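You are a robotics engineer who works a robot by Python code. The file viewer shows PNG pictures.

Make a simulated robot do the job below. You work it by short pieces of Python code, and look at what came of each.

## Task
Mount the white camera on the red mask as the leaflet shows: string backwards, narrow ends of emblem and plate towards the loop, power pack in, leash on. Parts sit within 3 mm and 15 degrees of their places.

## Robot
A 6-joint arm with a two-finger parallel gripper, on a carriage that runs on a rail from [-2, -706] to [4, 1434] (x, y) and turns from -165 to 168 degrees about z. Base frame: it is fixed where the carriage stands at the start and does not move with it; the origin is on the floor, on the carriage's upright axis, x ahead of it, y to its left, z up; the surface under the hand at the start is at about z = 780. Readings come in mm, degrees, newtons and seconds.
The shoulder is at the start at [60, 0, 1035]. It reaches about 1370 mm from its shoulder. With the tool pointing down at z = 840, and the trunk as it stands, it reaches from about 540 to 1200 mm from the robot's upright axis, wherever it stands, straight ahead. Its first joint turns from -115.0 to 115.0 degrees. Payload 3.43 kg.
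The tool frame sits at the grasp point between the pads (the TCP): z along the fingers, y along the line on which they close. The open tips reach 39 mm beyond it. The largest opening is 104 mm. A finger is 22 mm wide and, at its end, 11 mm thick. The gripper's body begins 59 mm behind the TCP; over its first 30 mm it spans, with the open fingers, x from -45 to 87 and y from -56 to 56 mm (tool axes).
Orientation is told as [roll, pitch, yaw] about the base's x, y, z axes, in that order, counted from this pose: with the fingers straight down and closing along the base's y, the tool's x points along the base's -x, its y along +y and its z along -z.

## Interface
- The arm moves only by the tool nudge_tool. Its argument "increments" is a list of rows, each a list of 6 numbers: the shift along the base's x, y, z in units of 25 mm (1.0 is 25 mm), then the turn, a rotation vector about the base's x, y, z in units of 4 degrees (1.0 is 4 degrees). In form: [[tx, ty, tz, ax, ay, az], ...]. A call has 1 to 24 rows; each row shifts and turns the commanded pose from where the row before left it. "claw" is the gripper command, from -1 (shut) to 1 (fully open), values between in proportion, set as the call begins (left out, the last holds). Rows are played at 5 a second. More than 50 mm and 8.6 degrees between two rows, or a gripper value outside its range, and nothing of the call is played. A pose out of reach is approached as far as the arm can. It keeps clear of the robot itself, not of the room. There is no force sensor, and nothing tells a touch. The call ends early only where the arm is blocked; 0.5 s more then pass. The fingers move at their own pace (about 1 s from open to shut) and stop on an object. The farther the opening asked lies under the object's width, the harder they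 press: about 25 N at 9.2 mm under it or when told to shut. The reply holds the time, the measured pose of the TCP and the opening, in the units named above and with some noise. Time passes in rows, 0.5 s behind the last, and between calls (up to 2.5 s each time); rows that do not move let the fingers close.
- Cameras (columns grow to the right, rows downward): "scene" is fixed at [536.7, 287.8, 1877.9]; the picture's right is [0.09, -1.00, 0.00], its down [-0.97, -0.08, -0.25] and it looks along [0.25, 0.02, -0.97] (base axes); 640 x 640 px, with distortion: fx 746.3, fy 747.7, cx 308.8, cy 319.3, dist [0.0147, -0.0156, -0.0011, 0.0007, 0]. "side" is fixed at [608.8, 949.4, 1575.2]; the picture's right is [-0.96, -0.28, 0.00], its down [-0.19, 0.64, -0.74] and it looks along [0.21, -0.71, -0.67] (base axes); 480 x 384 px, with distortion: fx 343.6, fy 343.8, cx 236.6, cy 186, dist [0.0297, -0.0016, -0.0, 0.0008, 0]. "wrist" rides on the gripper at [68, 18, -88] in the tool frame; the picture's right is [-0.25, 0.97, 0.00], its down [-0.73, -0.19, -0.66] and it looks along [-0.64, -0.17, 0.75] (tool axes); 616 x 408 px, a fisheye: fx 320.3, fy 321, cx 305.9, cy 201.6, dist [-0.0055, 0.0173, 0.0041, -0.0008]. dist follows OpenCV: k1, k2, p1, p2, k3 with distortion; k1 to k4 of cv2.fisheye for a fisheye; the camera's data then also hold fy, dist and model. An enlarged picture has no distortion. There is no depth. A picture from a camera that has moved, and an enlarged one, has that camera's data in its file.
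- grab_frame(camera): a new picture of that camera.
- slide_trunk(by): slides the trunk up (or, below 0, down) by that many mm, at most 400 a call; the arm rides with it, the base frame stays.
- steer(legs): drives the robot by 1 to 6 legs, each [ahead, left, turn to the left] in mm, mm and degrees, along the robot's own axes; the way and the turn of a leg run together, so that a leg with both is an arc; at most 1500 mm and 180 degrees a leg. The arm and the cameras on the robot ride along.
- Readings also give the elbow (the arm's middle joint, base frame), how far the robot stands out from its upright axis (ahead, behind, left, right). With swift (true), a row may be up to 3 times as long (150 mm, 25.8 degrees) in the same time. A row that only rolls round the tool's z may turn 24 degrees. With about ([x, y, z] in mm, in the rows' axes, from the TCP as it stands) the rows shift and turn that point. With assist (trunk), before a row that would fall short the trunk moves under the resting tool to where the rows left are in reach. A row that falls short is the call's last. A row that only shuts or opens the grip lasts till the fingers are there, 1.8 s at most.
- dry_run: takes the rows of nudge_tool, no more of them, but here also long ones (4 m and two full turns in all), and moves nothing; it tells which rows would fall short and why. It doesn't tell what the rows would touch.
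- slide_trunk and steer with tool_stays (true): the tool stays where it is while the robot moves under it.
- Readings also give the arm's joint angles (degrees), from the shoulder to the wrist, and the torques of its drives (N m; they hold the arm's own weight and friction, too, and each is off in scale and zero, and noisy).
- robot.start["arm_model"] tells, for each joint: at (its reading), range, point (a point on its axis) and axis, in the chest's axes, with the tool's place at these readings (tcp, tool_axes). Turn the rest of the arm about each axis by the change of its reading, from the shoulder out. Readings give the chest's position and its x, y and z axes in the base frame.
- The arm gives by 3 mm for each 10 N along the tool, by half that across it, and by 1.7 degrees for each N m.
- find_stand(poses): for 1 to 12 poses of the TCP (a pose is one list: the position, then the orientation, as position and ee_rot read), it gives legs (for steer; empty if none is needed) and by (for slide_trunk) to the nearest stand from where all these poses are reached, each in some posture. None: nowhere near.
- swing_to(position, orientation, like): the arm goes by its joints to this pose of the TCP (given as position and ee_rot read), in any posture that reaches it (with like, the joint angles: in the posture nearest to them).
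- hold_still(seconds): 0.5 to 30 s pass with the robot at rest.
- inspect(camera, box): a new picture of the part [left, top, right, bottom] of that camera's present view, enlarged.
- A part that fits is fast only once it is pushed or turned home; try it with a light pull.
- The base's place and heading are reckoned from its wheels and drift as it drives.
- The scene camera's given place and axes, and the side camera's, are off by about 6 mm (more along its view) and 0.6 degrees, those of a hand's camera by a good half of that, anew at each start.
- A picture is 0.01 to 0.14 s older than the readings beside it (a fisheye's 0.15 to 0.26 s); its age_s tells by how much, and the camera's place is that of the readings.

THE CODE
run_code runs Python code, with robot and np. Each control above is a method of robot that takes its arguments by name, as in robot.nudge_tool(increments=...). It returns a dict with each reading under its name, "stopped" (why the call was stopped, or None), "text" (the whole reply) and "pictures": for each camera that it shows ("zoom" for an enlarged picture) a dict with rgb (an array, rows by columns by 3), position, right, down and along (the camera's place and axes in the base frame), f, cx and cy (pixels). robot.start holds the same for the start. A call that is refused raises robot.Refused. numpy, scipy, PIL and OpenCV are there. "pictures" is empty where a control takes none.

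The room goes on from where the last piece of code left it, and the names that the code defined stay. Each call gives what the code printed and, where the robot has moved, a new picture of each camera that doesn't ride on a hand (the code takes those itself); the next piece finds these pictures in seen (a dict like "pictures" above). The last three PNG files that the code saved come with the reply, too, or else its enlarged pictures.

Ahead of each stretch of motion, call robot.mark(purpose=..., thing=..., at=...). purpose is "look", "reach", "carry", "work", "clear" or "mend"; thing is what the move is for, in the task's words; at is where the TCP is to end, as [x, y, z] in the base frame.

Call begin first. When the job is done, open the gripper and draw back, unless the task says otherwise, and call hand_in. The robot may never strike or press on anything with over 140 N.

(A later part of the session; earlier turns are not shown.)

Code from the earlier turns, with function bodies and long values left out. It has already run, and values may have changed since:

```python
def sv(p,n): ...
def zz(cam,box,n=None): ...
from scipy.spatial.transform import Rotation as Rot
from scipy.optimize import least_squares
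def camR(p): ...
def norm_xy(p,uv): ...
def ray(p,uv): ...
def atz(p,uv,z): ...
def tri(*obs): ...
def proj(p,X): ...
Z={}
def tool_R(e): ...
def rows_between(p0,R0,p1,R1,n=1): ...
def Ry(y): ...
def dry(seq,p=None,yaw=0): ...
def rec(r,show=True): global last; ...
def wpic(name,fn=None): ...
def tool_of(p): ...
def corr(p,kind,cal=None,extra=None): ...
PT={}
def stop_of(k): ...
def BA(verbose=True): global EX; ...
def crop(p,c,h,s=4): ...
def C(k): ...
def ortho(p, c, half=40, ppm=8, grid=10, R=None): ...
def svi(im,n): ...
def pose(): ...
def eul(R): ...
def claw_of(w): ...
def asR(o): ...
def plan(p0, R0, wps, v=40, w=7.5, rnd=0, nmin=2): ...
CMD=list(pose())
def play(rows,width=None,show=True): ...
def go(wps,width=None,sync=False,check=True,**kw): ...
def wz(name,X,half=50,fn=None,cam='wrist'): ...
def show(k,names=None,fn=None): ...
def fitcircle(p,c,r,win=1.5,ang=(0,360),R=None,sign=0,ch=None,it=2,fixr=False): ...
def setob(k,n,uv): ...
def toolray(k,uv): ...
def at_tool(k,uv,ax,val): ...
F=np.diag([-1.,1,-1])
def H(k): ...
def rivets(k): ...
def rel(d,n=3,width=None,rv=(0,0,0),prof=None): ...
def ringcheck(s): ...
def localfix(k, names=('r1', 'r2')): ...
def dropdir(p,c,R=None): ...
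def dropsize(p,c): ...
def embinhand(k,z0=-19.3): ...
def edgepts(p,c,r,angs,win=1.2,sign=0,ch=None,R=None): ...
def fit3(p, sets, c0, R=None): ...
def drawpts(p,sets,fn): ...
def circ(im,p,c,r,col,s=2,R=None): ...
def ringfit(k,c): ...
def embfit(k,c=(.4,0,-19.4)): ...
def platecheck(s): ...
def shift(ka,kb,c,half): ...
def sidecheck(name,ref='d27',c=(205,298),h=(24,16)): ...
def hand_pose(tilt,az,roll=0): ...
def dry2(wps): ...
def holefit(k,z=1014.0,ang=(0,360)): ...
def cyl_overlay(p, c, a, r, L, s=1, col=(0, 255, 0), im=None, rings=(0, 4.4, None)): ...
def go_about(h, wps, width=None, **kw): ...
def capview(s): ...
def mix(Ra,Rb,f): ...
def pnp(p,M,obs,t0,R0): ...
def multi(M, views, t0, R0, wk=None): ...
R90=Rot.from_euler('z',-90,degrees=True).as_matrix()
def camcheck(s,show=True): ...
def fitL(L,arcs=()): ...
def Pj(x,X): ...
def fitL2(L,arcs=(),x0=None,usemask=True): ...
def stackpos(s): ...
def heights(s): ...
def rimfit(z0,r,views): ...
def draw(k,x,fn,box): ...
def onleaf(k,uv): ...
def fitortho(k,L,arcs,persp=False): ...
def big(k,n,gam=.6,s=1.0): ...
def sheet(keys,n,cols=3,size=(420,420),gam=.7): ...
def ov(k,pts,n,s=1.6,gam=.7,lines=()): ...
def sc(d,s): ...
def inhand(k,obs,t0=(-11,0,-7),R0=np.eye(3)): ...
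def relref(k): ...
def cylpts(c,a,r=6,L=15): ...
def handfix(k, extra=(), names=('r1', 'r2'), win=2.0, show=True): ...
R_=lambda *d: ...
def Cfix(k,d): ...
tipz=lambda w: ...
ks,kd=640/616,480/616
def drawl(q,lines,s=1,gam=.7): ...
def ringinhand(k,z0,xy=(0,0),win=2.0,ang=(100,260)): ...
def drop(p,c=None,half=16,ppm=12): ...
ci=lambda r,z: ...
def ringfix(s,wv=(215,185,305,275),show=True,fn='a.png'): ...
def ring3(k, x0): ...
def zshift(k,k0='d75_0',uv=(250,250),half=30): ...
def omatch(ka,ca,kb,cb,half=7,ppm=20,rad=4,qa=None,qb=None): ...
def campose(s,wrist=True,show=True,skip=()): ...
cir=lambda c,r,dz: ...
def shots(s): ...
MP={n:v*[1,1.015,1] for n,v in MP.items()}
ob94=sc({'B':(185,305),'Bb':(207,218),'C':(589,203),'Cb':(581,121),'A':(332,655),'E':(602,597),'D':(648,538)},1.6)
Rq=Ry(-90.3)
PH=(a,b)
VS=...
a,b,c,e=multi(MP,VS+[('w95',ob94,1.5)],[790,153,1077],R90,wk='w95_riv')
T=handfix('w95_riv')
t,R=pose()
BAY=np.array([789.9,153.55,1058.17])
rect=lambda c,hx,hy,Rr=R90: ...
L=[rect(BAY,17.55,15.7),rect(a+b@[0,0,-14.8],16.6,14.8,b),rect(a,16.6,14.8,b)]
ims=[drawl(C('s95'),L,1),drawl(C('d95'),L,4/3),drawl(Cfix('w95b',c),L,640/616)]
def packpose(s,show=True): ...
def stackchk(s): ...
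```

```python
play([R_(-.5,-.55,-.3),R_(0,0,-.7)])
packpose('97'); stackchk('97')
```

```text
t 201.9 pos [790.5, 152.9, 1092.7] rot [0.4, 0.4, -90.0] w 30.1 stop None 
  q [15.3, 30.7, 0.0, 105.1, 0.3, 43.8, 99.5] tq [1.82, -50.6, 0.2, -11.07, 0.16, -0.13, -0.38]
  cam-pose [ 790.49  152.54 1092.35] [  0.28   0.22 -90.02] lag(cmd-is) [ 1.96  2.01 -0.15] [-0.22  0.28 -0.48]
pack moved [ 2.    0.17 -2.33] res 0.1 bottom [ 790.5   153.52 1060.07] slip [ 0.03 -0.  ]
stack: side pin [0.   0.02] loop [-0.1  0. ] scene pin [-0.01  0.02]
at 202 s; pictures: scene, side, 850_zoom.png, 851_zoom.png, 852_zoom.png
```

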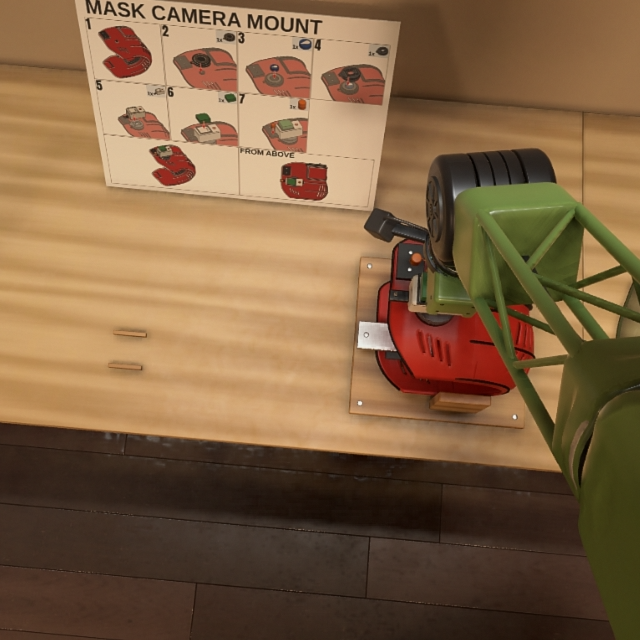

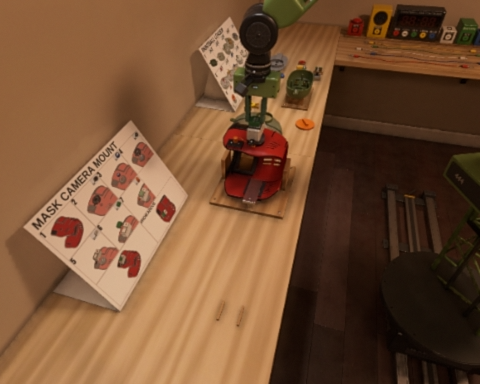

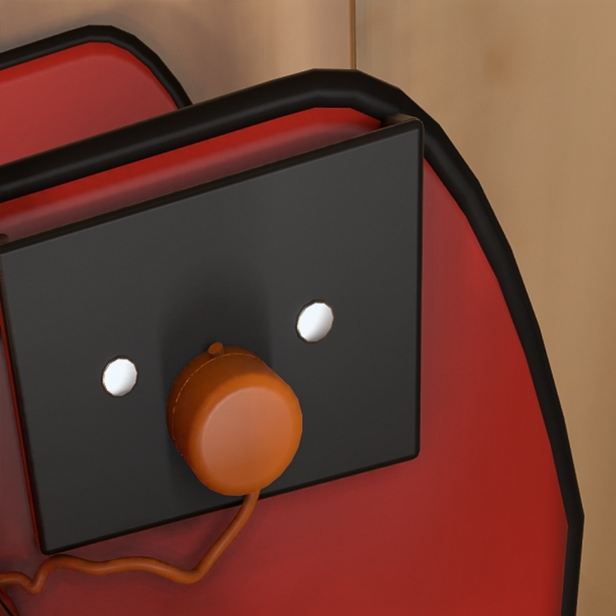

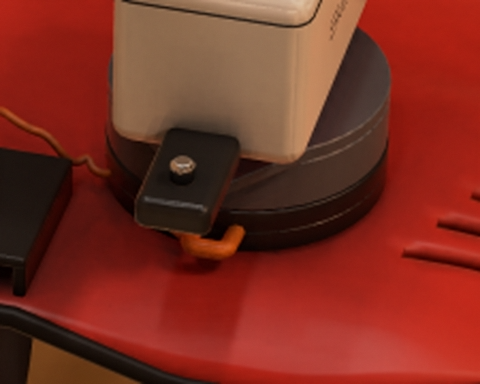

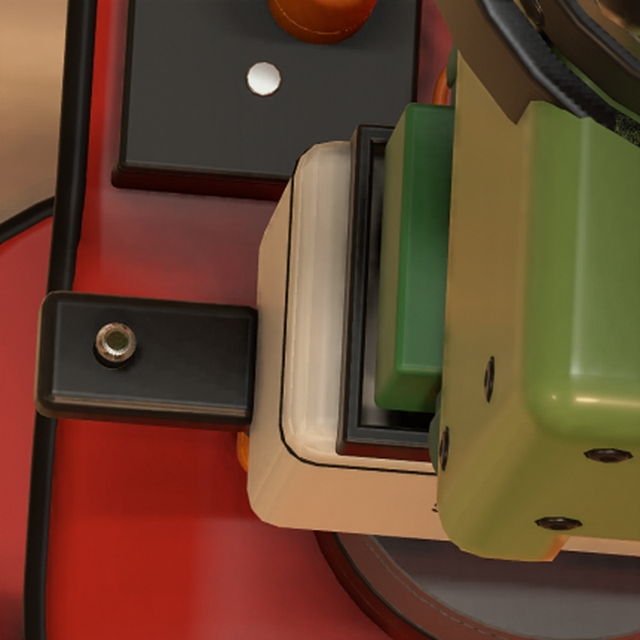

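```python
play([R_(-.45,0,-.7),R_(0,0,-1.6),R_(0,0,-1.7)])
packpose('98'); stackchk('98'); sheet(['s98','d98','w98b'],'a.png',cols=3,size=(616,616))
```

```text
t 202.8 pos [790.5, 152.6, 1088.5] rot [0.5, 0.4, -90.0] w 30.1 stop None 
  q [15.2, 30.8, 0.0, 105.5, 0.3, 43.1, 99.5] tq [2.07, -48.71, 0.7, -10.5, 0.03, 0.16, -0.49]
  cam-pose [ 788.39  153.94 1088.45] [  0.55   0.23 -89.96] lag(cmd-is) [ 3.61  0.61 -0.25] [-0.23  0.55 -0.54]
pack moved [ 1.55 -0.31 -6.9 ] res 0.1 bottom [ 790.05  153.04 1055.5 ] slip [ 0.01 -0.02]
stack: side pin [-0.05 -0.89] loop [-0.07 -0.12] scene pin [ 0.87 -0.81]
at 203 s; pictures: scene, side, a.png
```

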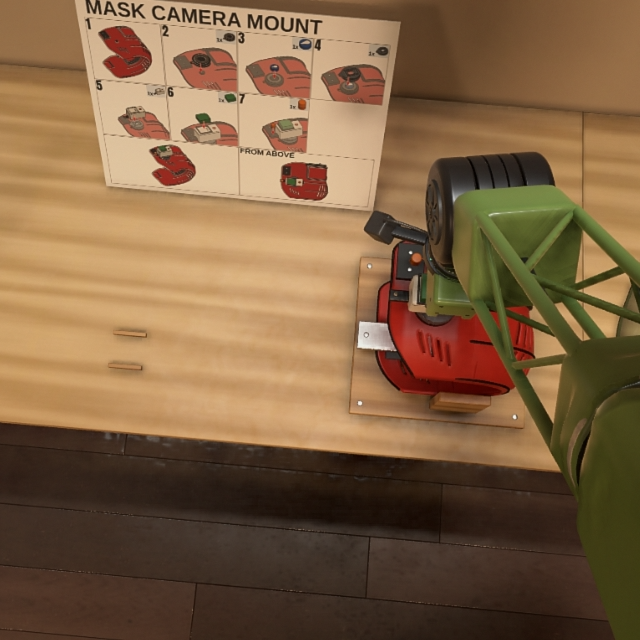

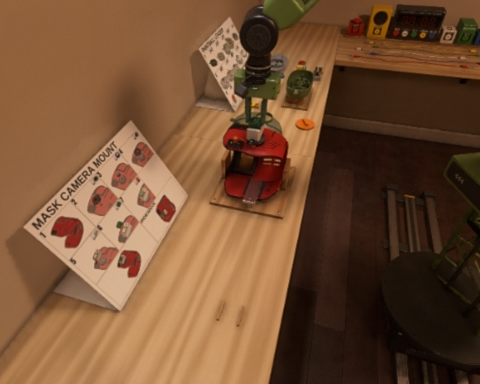

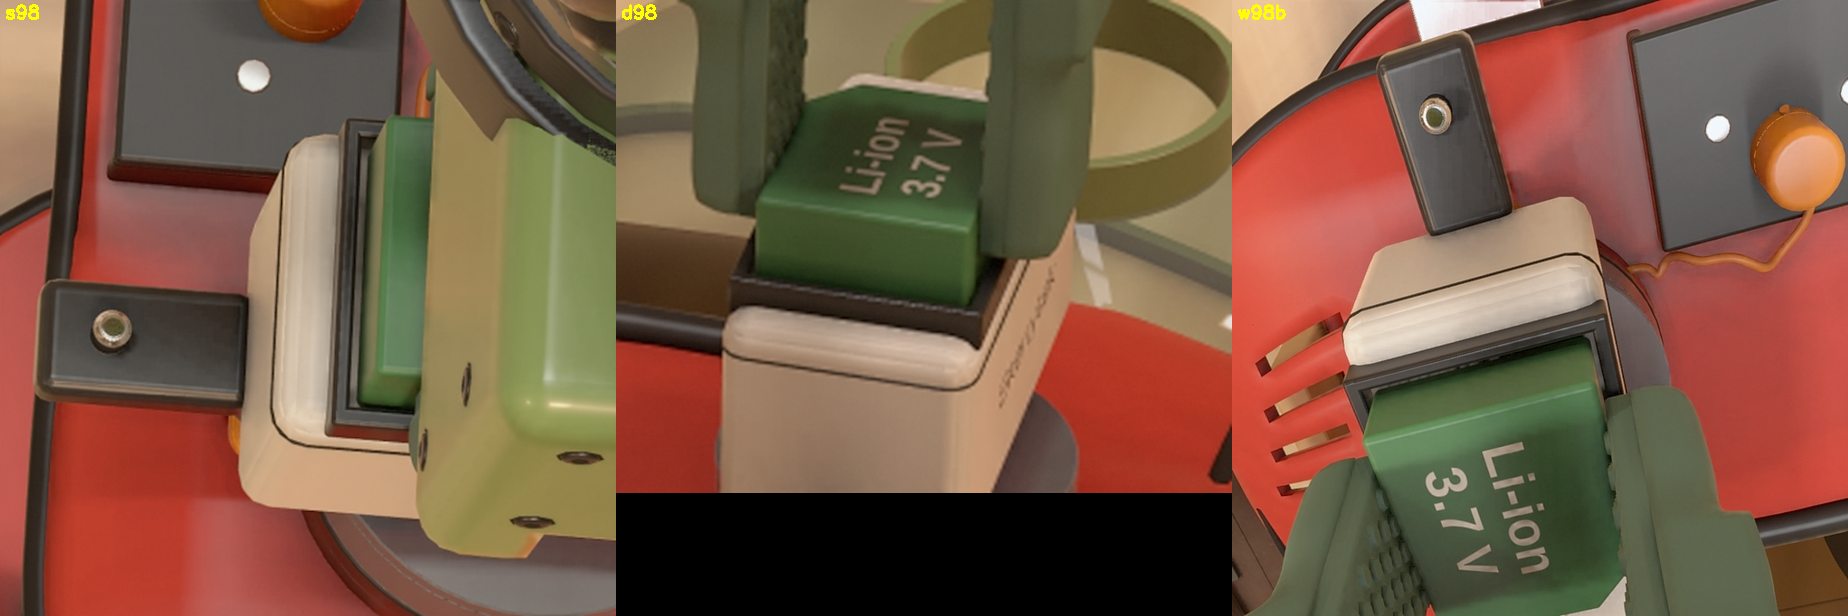

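```python
play([R_(-.1,.45,-.6),R_(-.1,0,-1.4),R_(-.15,0,-1.4),R_(-.1,0,-1.2)])
packpose('99'); stackchk('99'); sheet(['s99','d99','dk99'],'a.png',cols=3,size=(616,616))
```

```text
t 203.8 pos [790.5, 153.0, 1088.5] rot [0.6, 0.2, -89.9] w 30.1 stop None 
  q [15.2, 30.9, 0.0, 105.5, 0.1, 43.0, 99.7] tq [2.1, -40.7, 0.17, -5.29, -0.06, 0.16, -0.37]
  cam-pose [ 788.42  154.32 1088.42] [  0.63   0.15 -89.95] lag(cmd-is) [ 3.13  0.68 -4.82] [-0.15  0.63 -0.55]
pack moved [ 1.49  0.24 -6.78] res 0.2 bottom [ 789.99  153.59 1055.62] slip [0.04 0.03]
stack: side pin [-0.06 -0.1 ] loop [-0.07  0.02] scene pin [ 0.31 -0.23]
at 204 s; pictures: scene, side, a.png
```

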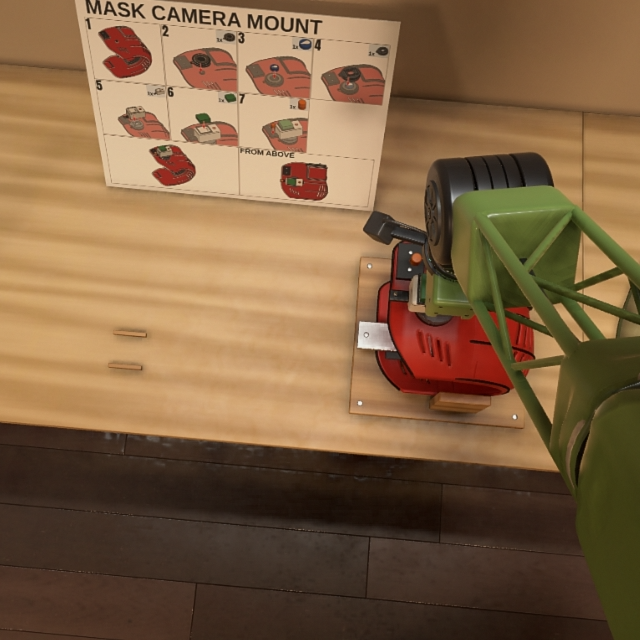

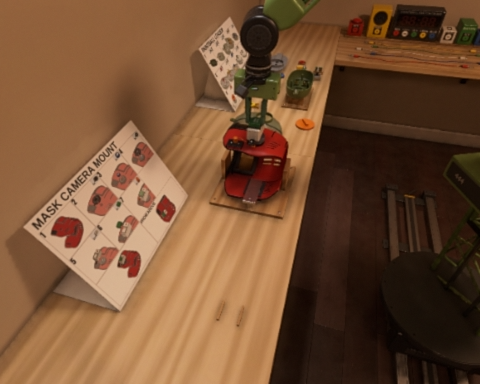

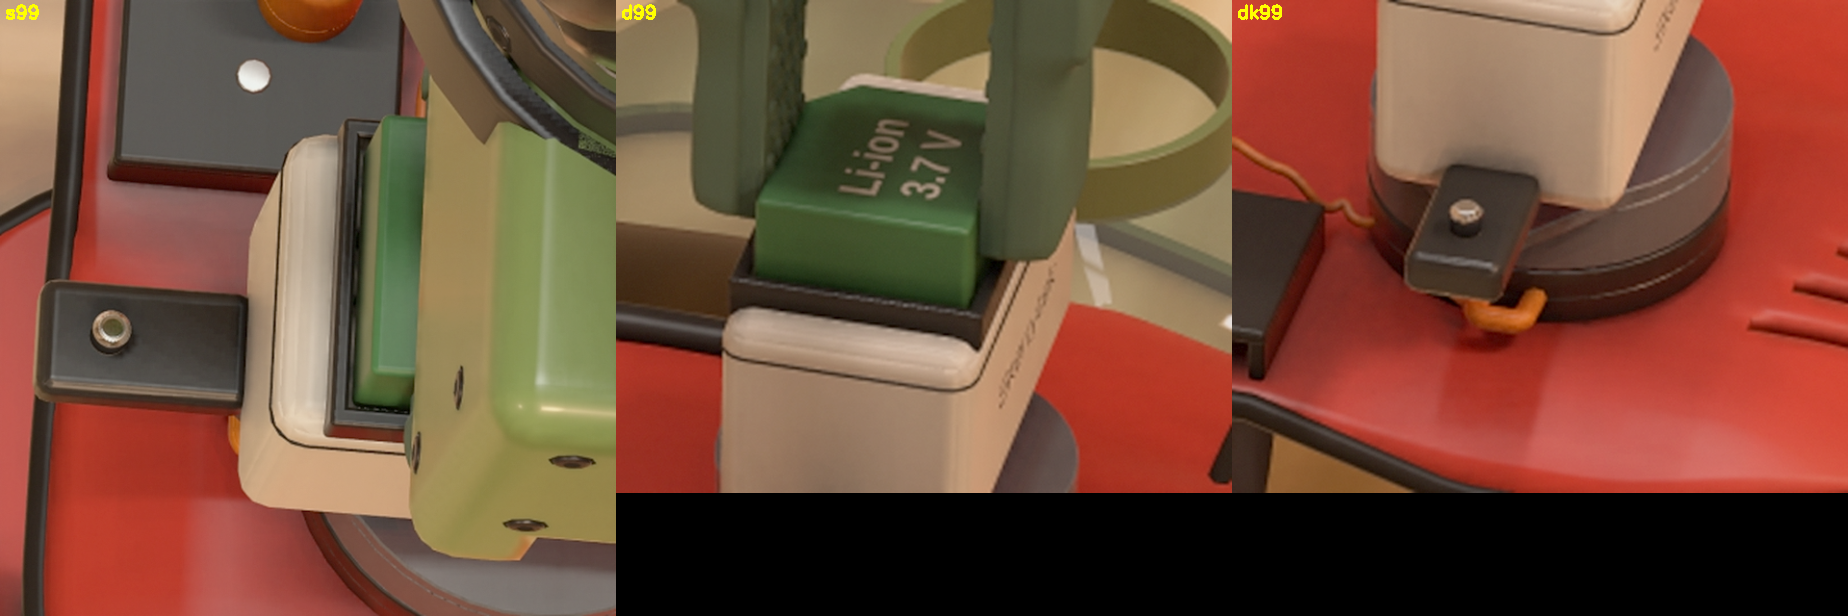

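```python
play([R_(.1,0,2.3),R_(.15,0,2.3)])
packpose('100'); stackchk('100')
play([R_(.1,0,1.7)])
packpose('101'); stackchk('101'); sheet(['d101','dk101'],'a.png',cols=2,size=(616,616))
```

```text
t 204.5 pos [790.6, 153.0, 1088.6] rot [0.5, 0.2, -89.9] w 30.1 stop None 
  q [15.2, 30.8, 0.0, 105.4, 0.2, 43.2, 99.6] tq [1.54, -50.69, 0.21, -12.02, 0.17, -0.03, -0.48]
  cam-pose [ 788.52  154.26 1088.53] [  0.51   0.18 -89.96] lag(cmd-is) [ 3.28  0.74 -0.33] [-0.17  0.51 -0.54]
pack moved [ 1.58  0.21 -6.71] res 0.1 bottom [ 790.08  153.56 1055.69] slip [0.   0.02]
stack: side pin [-0.4  -0.49] loop [-0.08 -0.05] scene pin [ 0.55 -0.75]
t 204.9 pos [790.7, 153.0, 1088.6] rot [0.5, 0.2, -89.9] w 30.1 stop None 
  q [15.2, 30.8, 0.0, 105.4, 0.2, 43.2, 99.6] tq [2.73, -52.44, 0.48, -12.99, 0.18, -0.02, -0.34]
  cam-pose [ 788.57  154.26 1088.54] [  0.48   0.18 -89.97] lag(cmd-is) [3.33 0.74 1.36] [-0.17  0.48 -0.53]
pack moved [ 1.62  0.21 -6.7 ] res 0.0 bottom [ 790.12  153.56 1055.7 ] slip [-0.01  0.02]
stack: side pin [-0.43 -0.62] loop [-0.1  -0.07] scene pin [ 0.61 -0.98]
at 205 s; pictures: scene, side, a.png
```

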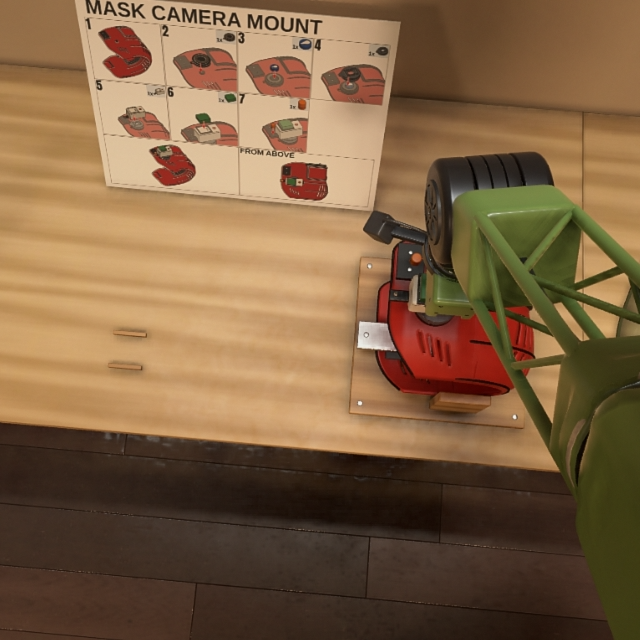

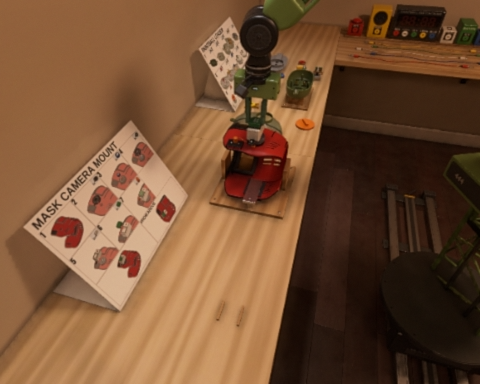

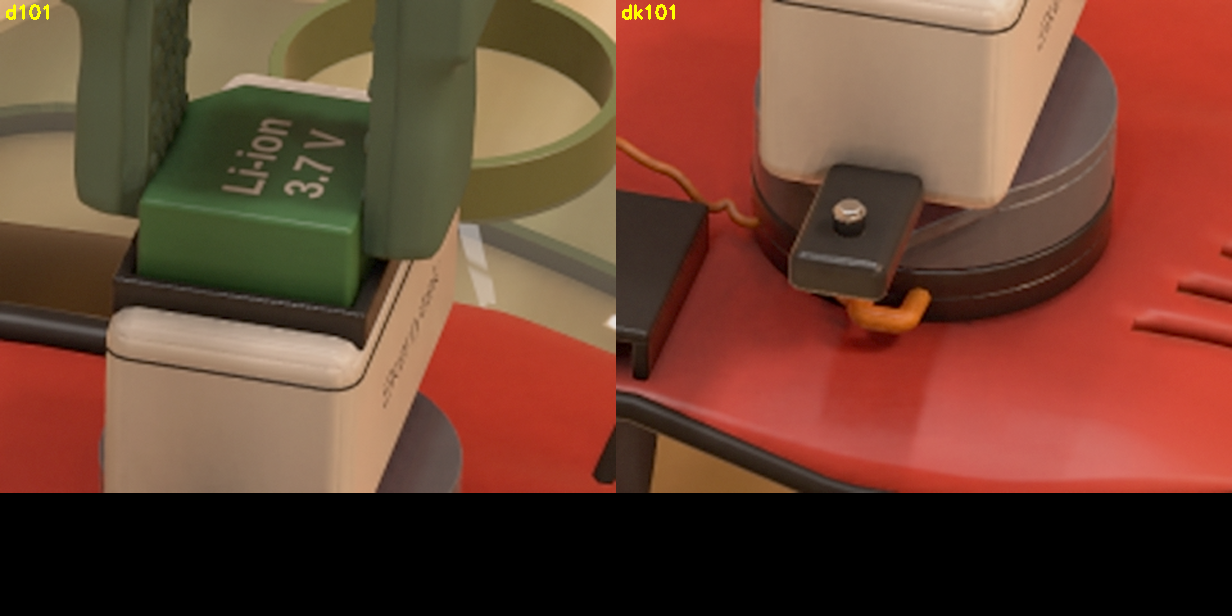

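```python
play([R_(-.1,.1,1.0)])
packpose('102'); stackchk('102'); sheet(['d102','dk102'],'a.png',cols=2,size=(616,616))
```

```text
t 205.4 pos [790.7, 152.9, 1088.6] rot [0.5, 0.2, -89.9] w 30.1 stop None 
  q [15.2, 30.8, 0.0, 105.4, 0.2, 43.3, 99.6] tq [1.59, -54.98, -0.03, -14.61, 0.12, -0.18, -0.29]
  cam-pose [ 788.63  154.17 1088.54] [  0.46   0.18 -89.97] lag(cmd-is) [3.17 0.93 2.36] [-0.18  0.46 -0.53]
pack moved [ 1.64  0.2  -6.69] res 0.0 bottom [ 790.14  153.55 1055.71] slip [-0.03  0.02]
stack: side pin [-0.45 -0.64] loop [-0.12 -0.08] scene pin [ 0.65 -1.04]
at 205 s; pictures: scene, side, a.png
```

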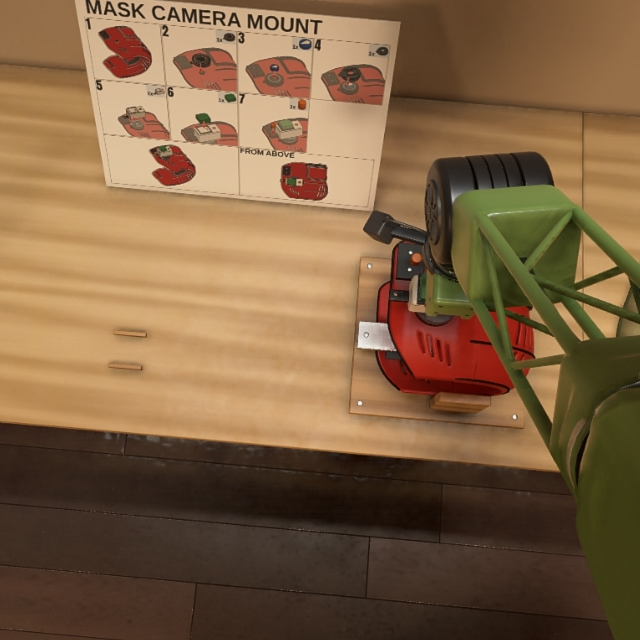

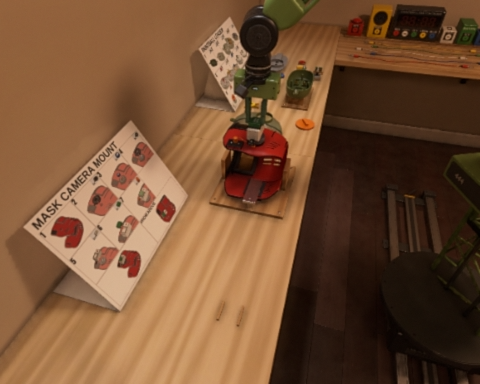

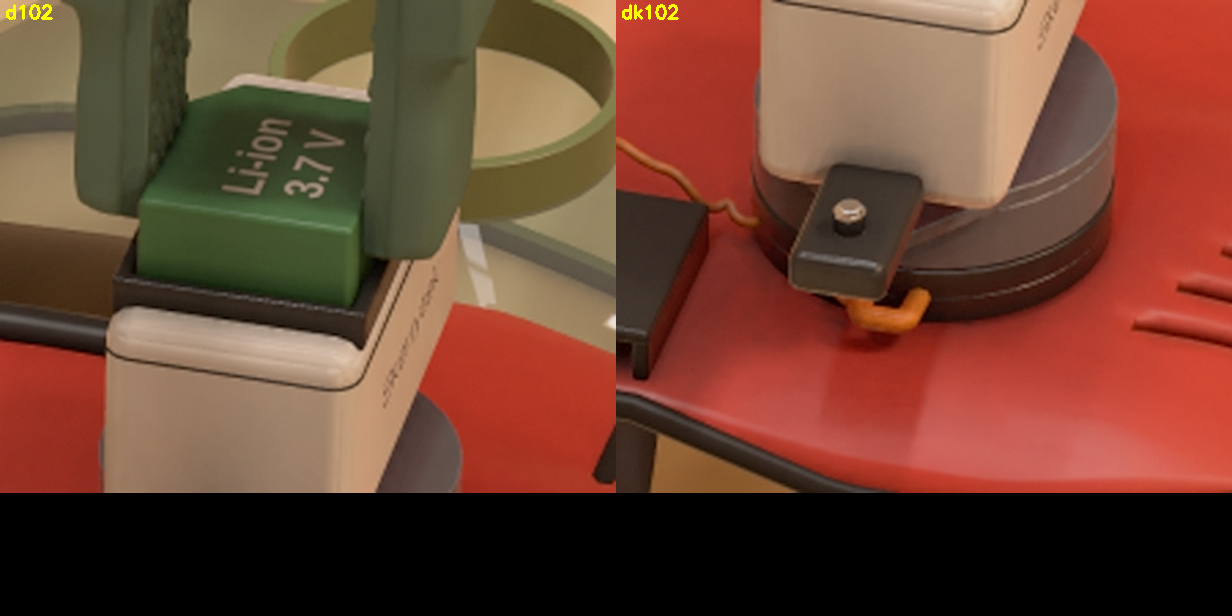

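```python
play([R_(-.3,.2,-2.5)]); stackchk('103')
robot.mark(purpose='clear',thing='power pack',at=[790,154,1106])
play([R_(0,0,0),R_(0,0,0),R_(0,0,0),R_(0,0,7),R_(0,0,11)],width=36)
stackchk('104'); Z['d104']=zz('side',[244,114,270,136]); print('pack',near('d102','d104',(210,125),28,20)-(210,125))
Z['s104c']=zz('scene',[398,242,434,278]); Z['d104c']=zz('side',[228,130,250,148]); Z['w104c']=zz('wrist',[345,10,425,90])
sheet(['d104','s104c','d104c','w104c'],'a.png',cols=2,size=(616,616))
```

```text
t 205.9 pos [790.4, 152.9, 1088.6] rot [0.7, 0.3, -89.9] w 30.1 stop None 
  q [15.2, 30.8, 0.0, 105.6, 0.2, 42.9, 99.6] tq [1.84, -51.16, 0.78, -11.13, 0.22, 0.55, -0.55]
  cam-pose [ 789.1   152.18 1089.96] [  0.64   0.2  -89.9 ] lag(cmd-is) [ 2.4   3.12 -1.56] [-0.2   0.64 -0.6 ]
stack: side pin [-0.16 -0.64] loop [-0.06 -0.07] scene pin [ 0.69 -0.45]
t 207.6 pos [790.5, 153.3, 1106.2] rot [0.3, 0.1, -90.3] w 35.9 stop None 
  q [15.2, 29.9, 0.0, 104.5, 0.3, 45.4, 100.0] tq [1.73, -50.73, 0.65, -12.21, 0.19, 0.02, -0.34]
  cam-pose [ 789.92  153.71 1107.06] [  0.08   0.1  -90.5 ] lag(cmd-is) [ 1.58  1.59 -0.66] [-0.1   0.08 -0.  ]
stack: side pin [-0.06  0.11] loop [-0.08  0.01] scene pin [-0.09  0.09]
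pack [1.35 0.94]
at 208 s; pictures: scene, side, a.png
```

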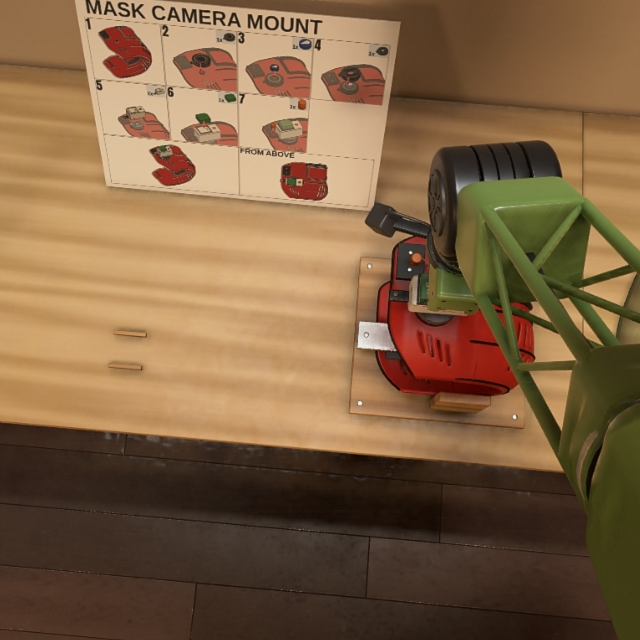

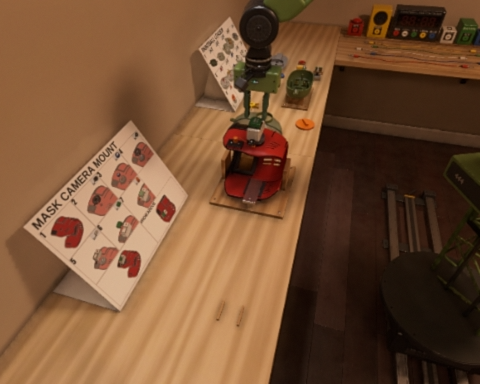

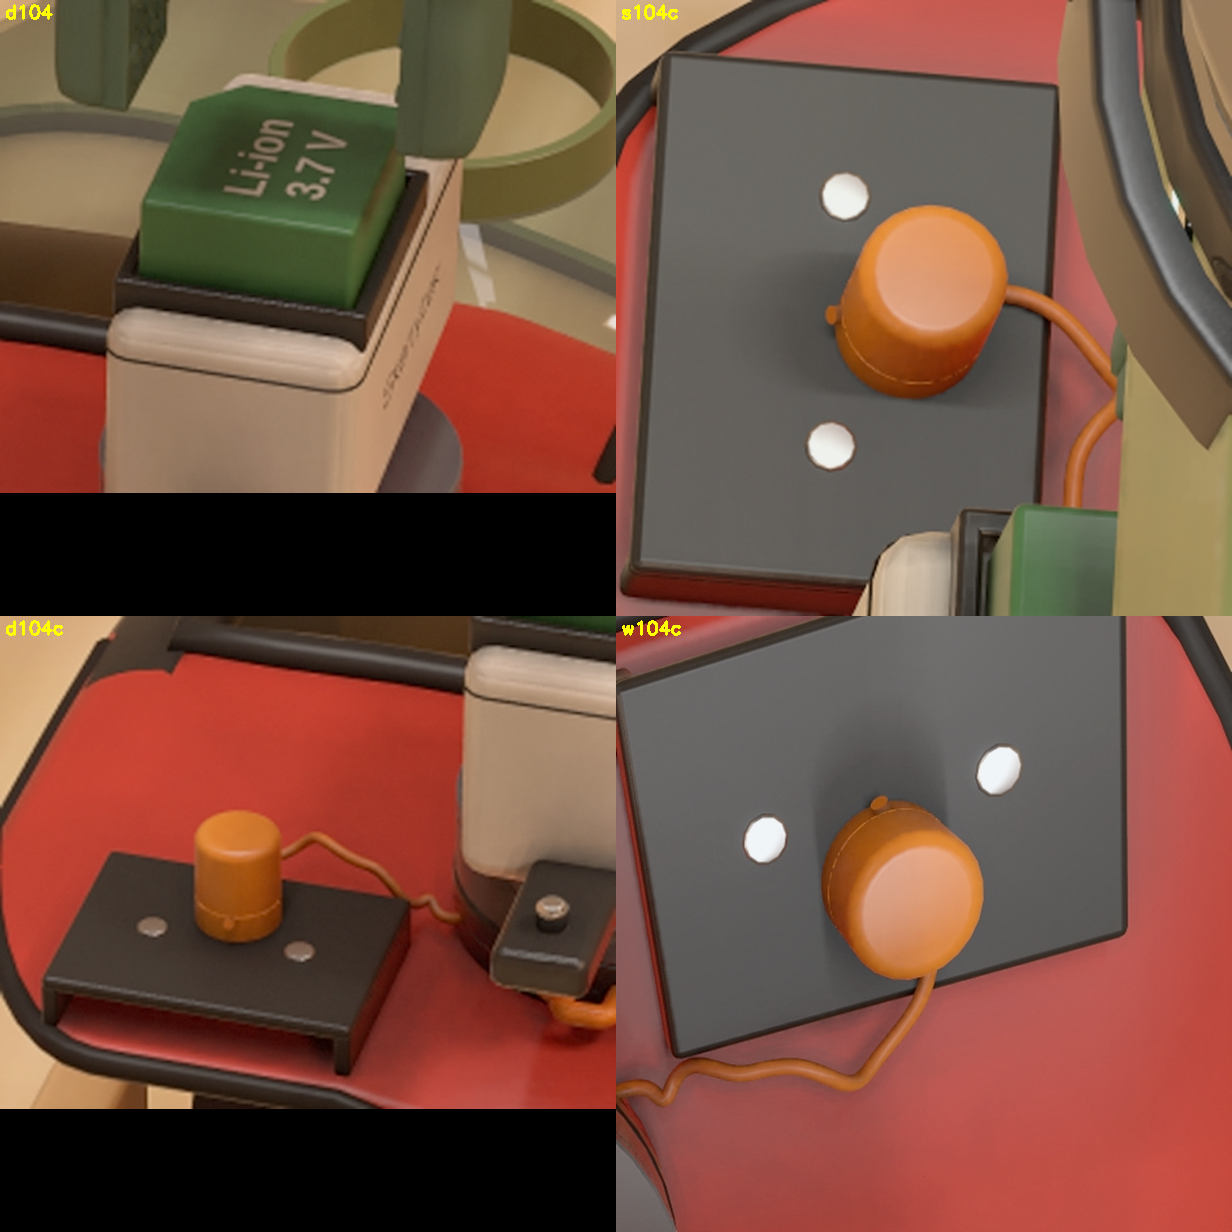

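```python
X,e=tri((C('s104c'),np.array([940-616,268])*ks),(C('d104c'),np.array([237,832-616])*kd)); print(X,e)
print(fitcircle(C('s104c'),[842,170,1000.3],6.05,win=.8,ang=(130,230),fixr=True),fitcircle(C('s104c'),[842,170,1004.5],6.05,win=.5,ang=(130,230),fixr=True))
capc=np.array([841.9,170.0,1015.3])
robot.mark(purpose='reach',thing='leash cap',at=[842,169,1030.5])
Rq=Ry(-90.2)
go([([835,168,1108],Rq),([844,171,1090],Rq),([844,171,1044],Rq)],width=22,v=24,rnd=.5)
Z['w105']=zz('wrist',[250,70,370,190]); Z['d105']=zz('side',[228,128,252,148]); Z['w105_riv']=zz('wrist',[240,50,380,190])
sheet(['w105','d105'],'a.png',cols=2,size=(616,616))
```

```text
[ 842.34  169.88 1014.99] [0.2, 0.2]
(array([ 842.06,  170.3 , 1000.3 ]), np.float64(6.049996996897303), 0.004267734714731297) (array([ 841.87,  170.29, 1004.5 ]), np.float64(6.050106479677274), 0.04661328703714318)
6 rows
t 209.2 pos [842.0, 168.3, 1045.8] rot [0.2, 0.1, -89.9] w 21.7 stop None 
  q [14.8, 36.7, 0.0, 99.7, 0.3, 43.4, 100.0] tq [1.41, -56.48, 0.72, -10.36, 0.18, -0.16, -0.47]
  cam-pose [ 841.85  168.49 1045.45] [  0.09   0.19 -89.99] lag(cmd-is) [ 2.15  2.51 -1.45] [-0.19  0.09 -0.21]
at 209 s; pictures: scene, side, a.png
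```

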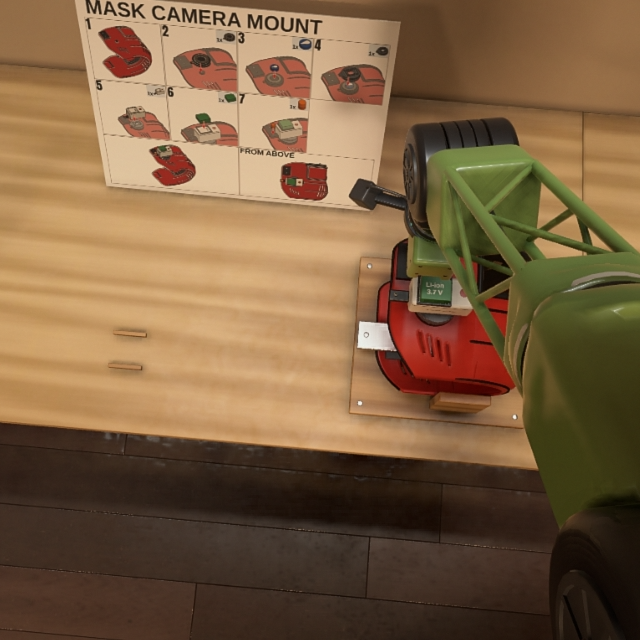

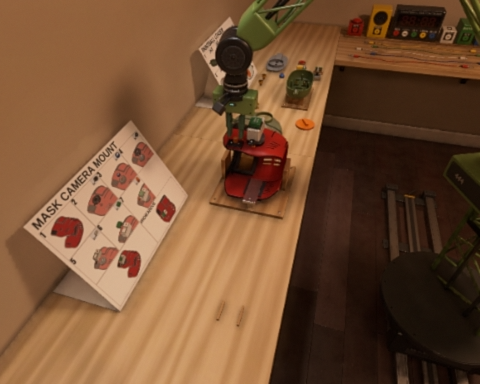

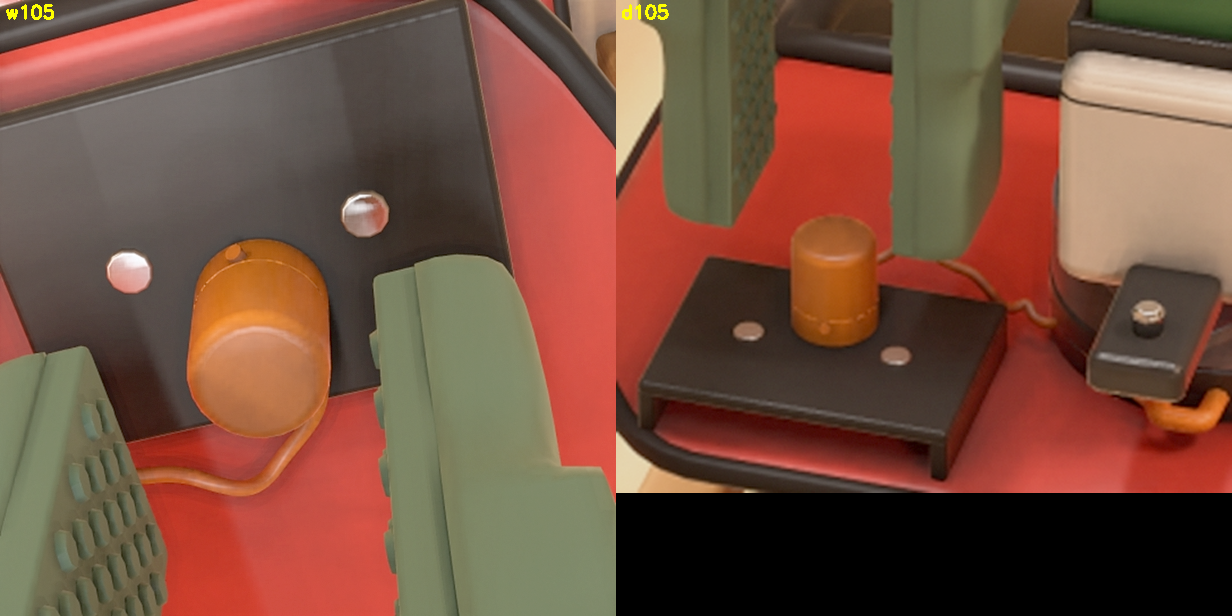

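```python
T=handfix(None,[('w105',PT['r2'],np.array([129,271.])),('w105',PT['r1'],np.array([365,214.]))],names=())
d=np.array([842.0,171.0,1030.8])-T; print(d)
play([R_(d[0]*.7,d[1]*.7,d[2]*.35),R_(d[0]*.3,d[1]*.3,d[2]*.45),R_(0,0,d[2]*.2)])
Z['w106a']=zz('wrist',[250,70,370,190])
play([R_(0,0,0)],width=0)
Z['w106']=zz('wrist',[260,90,360,190]); Z['d106']=zz('side',[228,128,252,148]); Z['w106_riv']=zz('wrist',[240,50,380,190])
sheet(['w106a','w106','d106'],'a.png',cols=3,size=(616,616))
```

```text
fix [ 0.29  0.69 -0.57  0.   -0.    0.  ] res 0.1 TCP [ 842.14  169.18 1044.88] lag [ 1.86  1.82 -0.88]
[ -0.14   1.82 -14.08]
t 210.4 pos [840.9, 170.7, 1030.2] rot [0.2, 0.1, -89.9] w 21.7 stop None 
  q [14.6, 37.5, 0.0, 100.3, 0.3, 42.0, 100.1] tq [1.98, -56.33, 0.84, -11.91, 0.13, -0.07, -0.33]
  cam-pose [ 841.33  171.6  1029.9 ] [  0.13   0.14 -89.97] lag(cmd-is) [2.53 1.22 0.03] [-0.14  0.13 -0.23]
t 211.2 pos [840.9, 170.7, 1030.3] rot [0.2, 0.1, -89.9] w 12.0 stop None 
  q [14.6, 37.5, 0.0, 100.3, 0.3, 42.0, 100.1] tq [2.39, -56.27, 0.7, -11.54, 0.06, -0.09, -0.35]
  cam-pose [ 841.34  171.59 1030.  ] [  0.13   0.13 -89.97] lag(cmd-is) [ 2.52  1.23 -0.07] [-0.13  0.13 -0.23]
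at 211 s; pictures: scene, side, a.png
```

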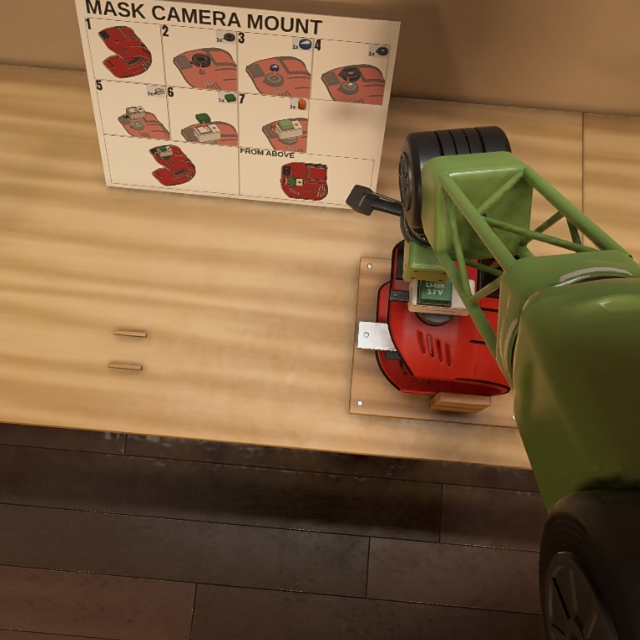

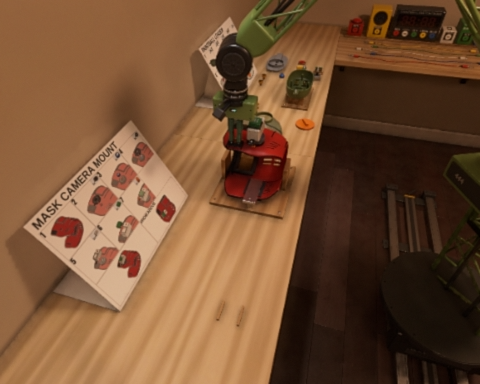

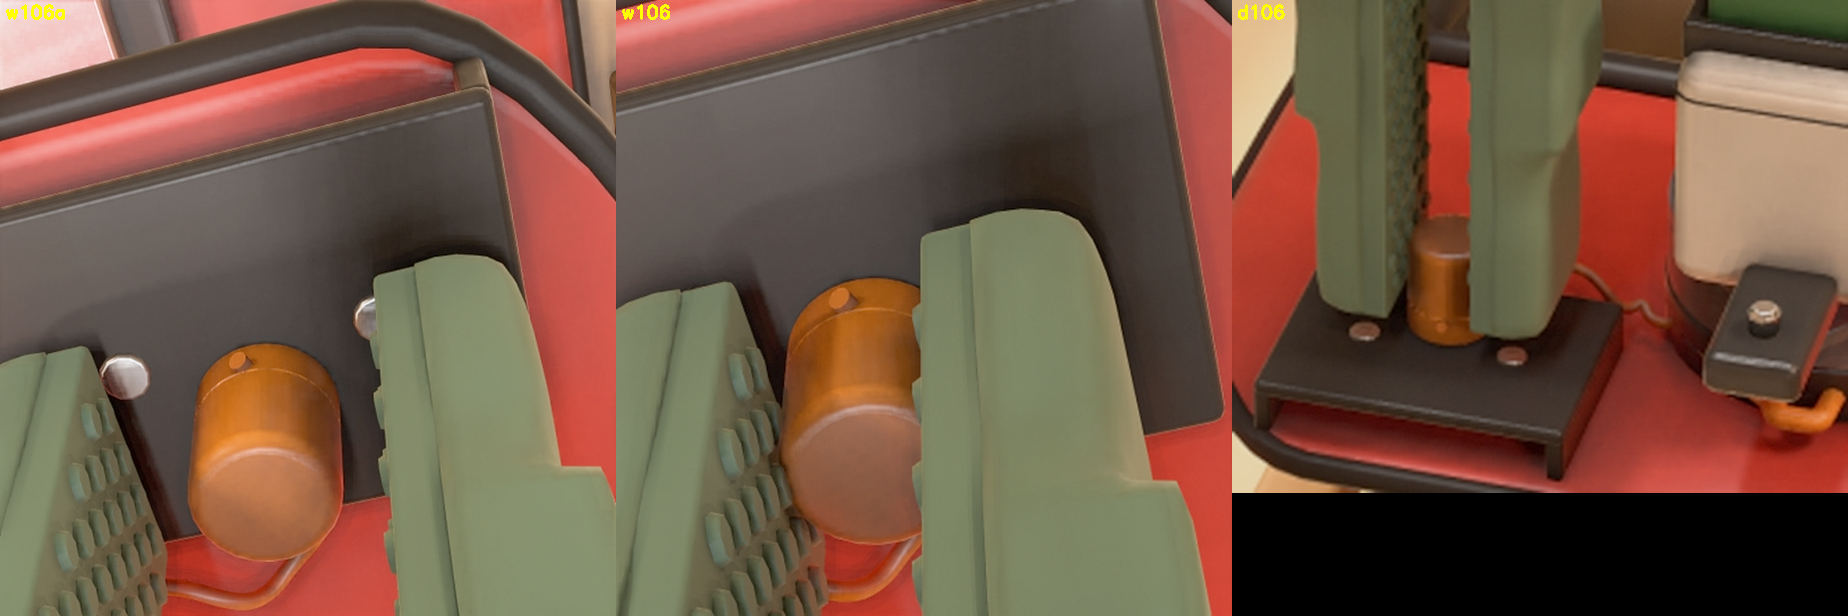

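```python
T=handfix(None,[('w106a',PT['r2'],np.array([125,377.])),('w106a',PT['r1'],np.array([378,315.5]))],names=())
t,R=tool_of(Z['w106']); g=(R@F).T@(np.array([842.0,170.2,1000.3])-T); print('cap bottom in hand',g)
c1=fitcircle(H('w106'),[g[0],0,g[2]],6.05,win=.8,ang=(115,215),fixr=True); c2=fitcircle(H('w106'),[g[0],0,g[2]+4.2],6.05,win=.6,ang=(130,215),fixr=True); print(c1,c2)
CH=np.array([c1[0][0],c1[0][1],g[2]])
svi(drawl(H('w106'),cylpts(CH+[0,0,7.5],[0,0,-1],6.05),1.5),'b.png')
pin=np.array([789.92,194.6,1028.5]); tgt=pin+[0,0,4]-R@F@CH; print(tgt)
robot.mark(purpose='carry',thing='leash cap',at=[float(x) for x in (tgt-[0,0,7.2]).round(1)])
lag=np.array([2.1,1.7,-.4])
go([(CMD[0]+[0,3,14],Rq),([842,199,1062],Rq),([815,199.5,1068],Rq),(tgt+lag+[0,0,4],Rq),(tgt+lag,Rq)],v=14,rnd=.5)
def capshots(s):
    Z['w'+s]=zz('wrist',[260,90,360,190]); Z['d'+s]=zz('side',[244,130,266,148]); Z['s'+s]=zz('scene',[380,275,420,315]); Z['w'+s+'_riv']=zz('wrist',[370,60,500,190]); Z['d'+s+'w']=zz('side',[232,122,272,154])
capshots('107'); sheet(['w107','d107','s107','w107_riv','d107w'],'a.png',cols=3,size=(616,616))
```

```text
fix [ 0.71 -0.01  0.13  0.   -0.02 -0.03] res 0.8 TCP [ 842.04  171.59 1030.02] lag [ 1.81  1.23 -0.1 ]
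cap bottom in hand [  1.46  -0.11 -29.72]
(array([  1.24,  -0.11, -29.72]), np.float64(6.049975294721112), 0.0013678319780821013) (array([  0.92,  -0.61, -25.52]), np.float64(6.049958755485313), 0.08189401963947684)
[ 789.97  195.77 1062.22]
9 rows
t 213.5 pos [789.6, 195.9, 1062.7] rot [0.2, 0.1, -89.9] w 12.0 stop None 
  q [12.0, 32.9, 0.0, 105.4, 0.3, 41.5, 102.7] tq [2.63, -51.39, 0.57, -10.08, 0.22, -0.13, -0.36]
  cam-pose [ 787.95  195.62 1062.45] [  0.08   0.02 -89.97] lag(cmd-is) [ 4.11  1.85 -0.63] [-0.02  0.08 -0.23]
at 213 s; pictures: scene, side, b.png, a.png
```

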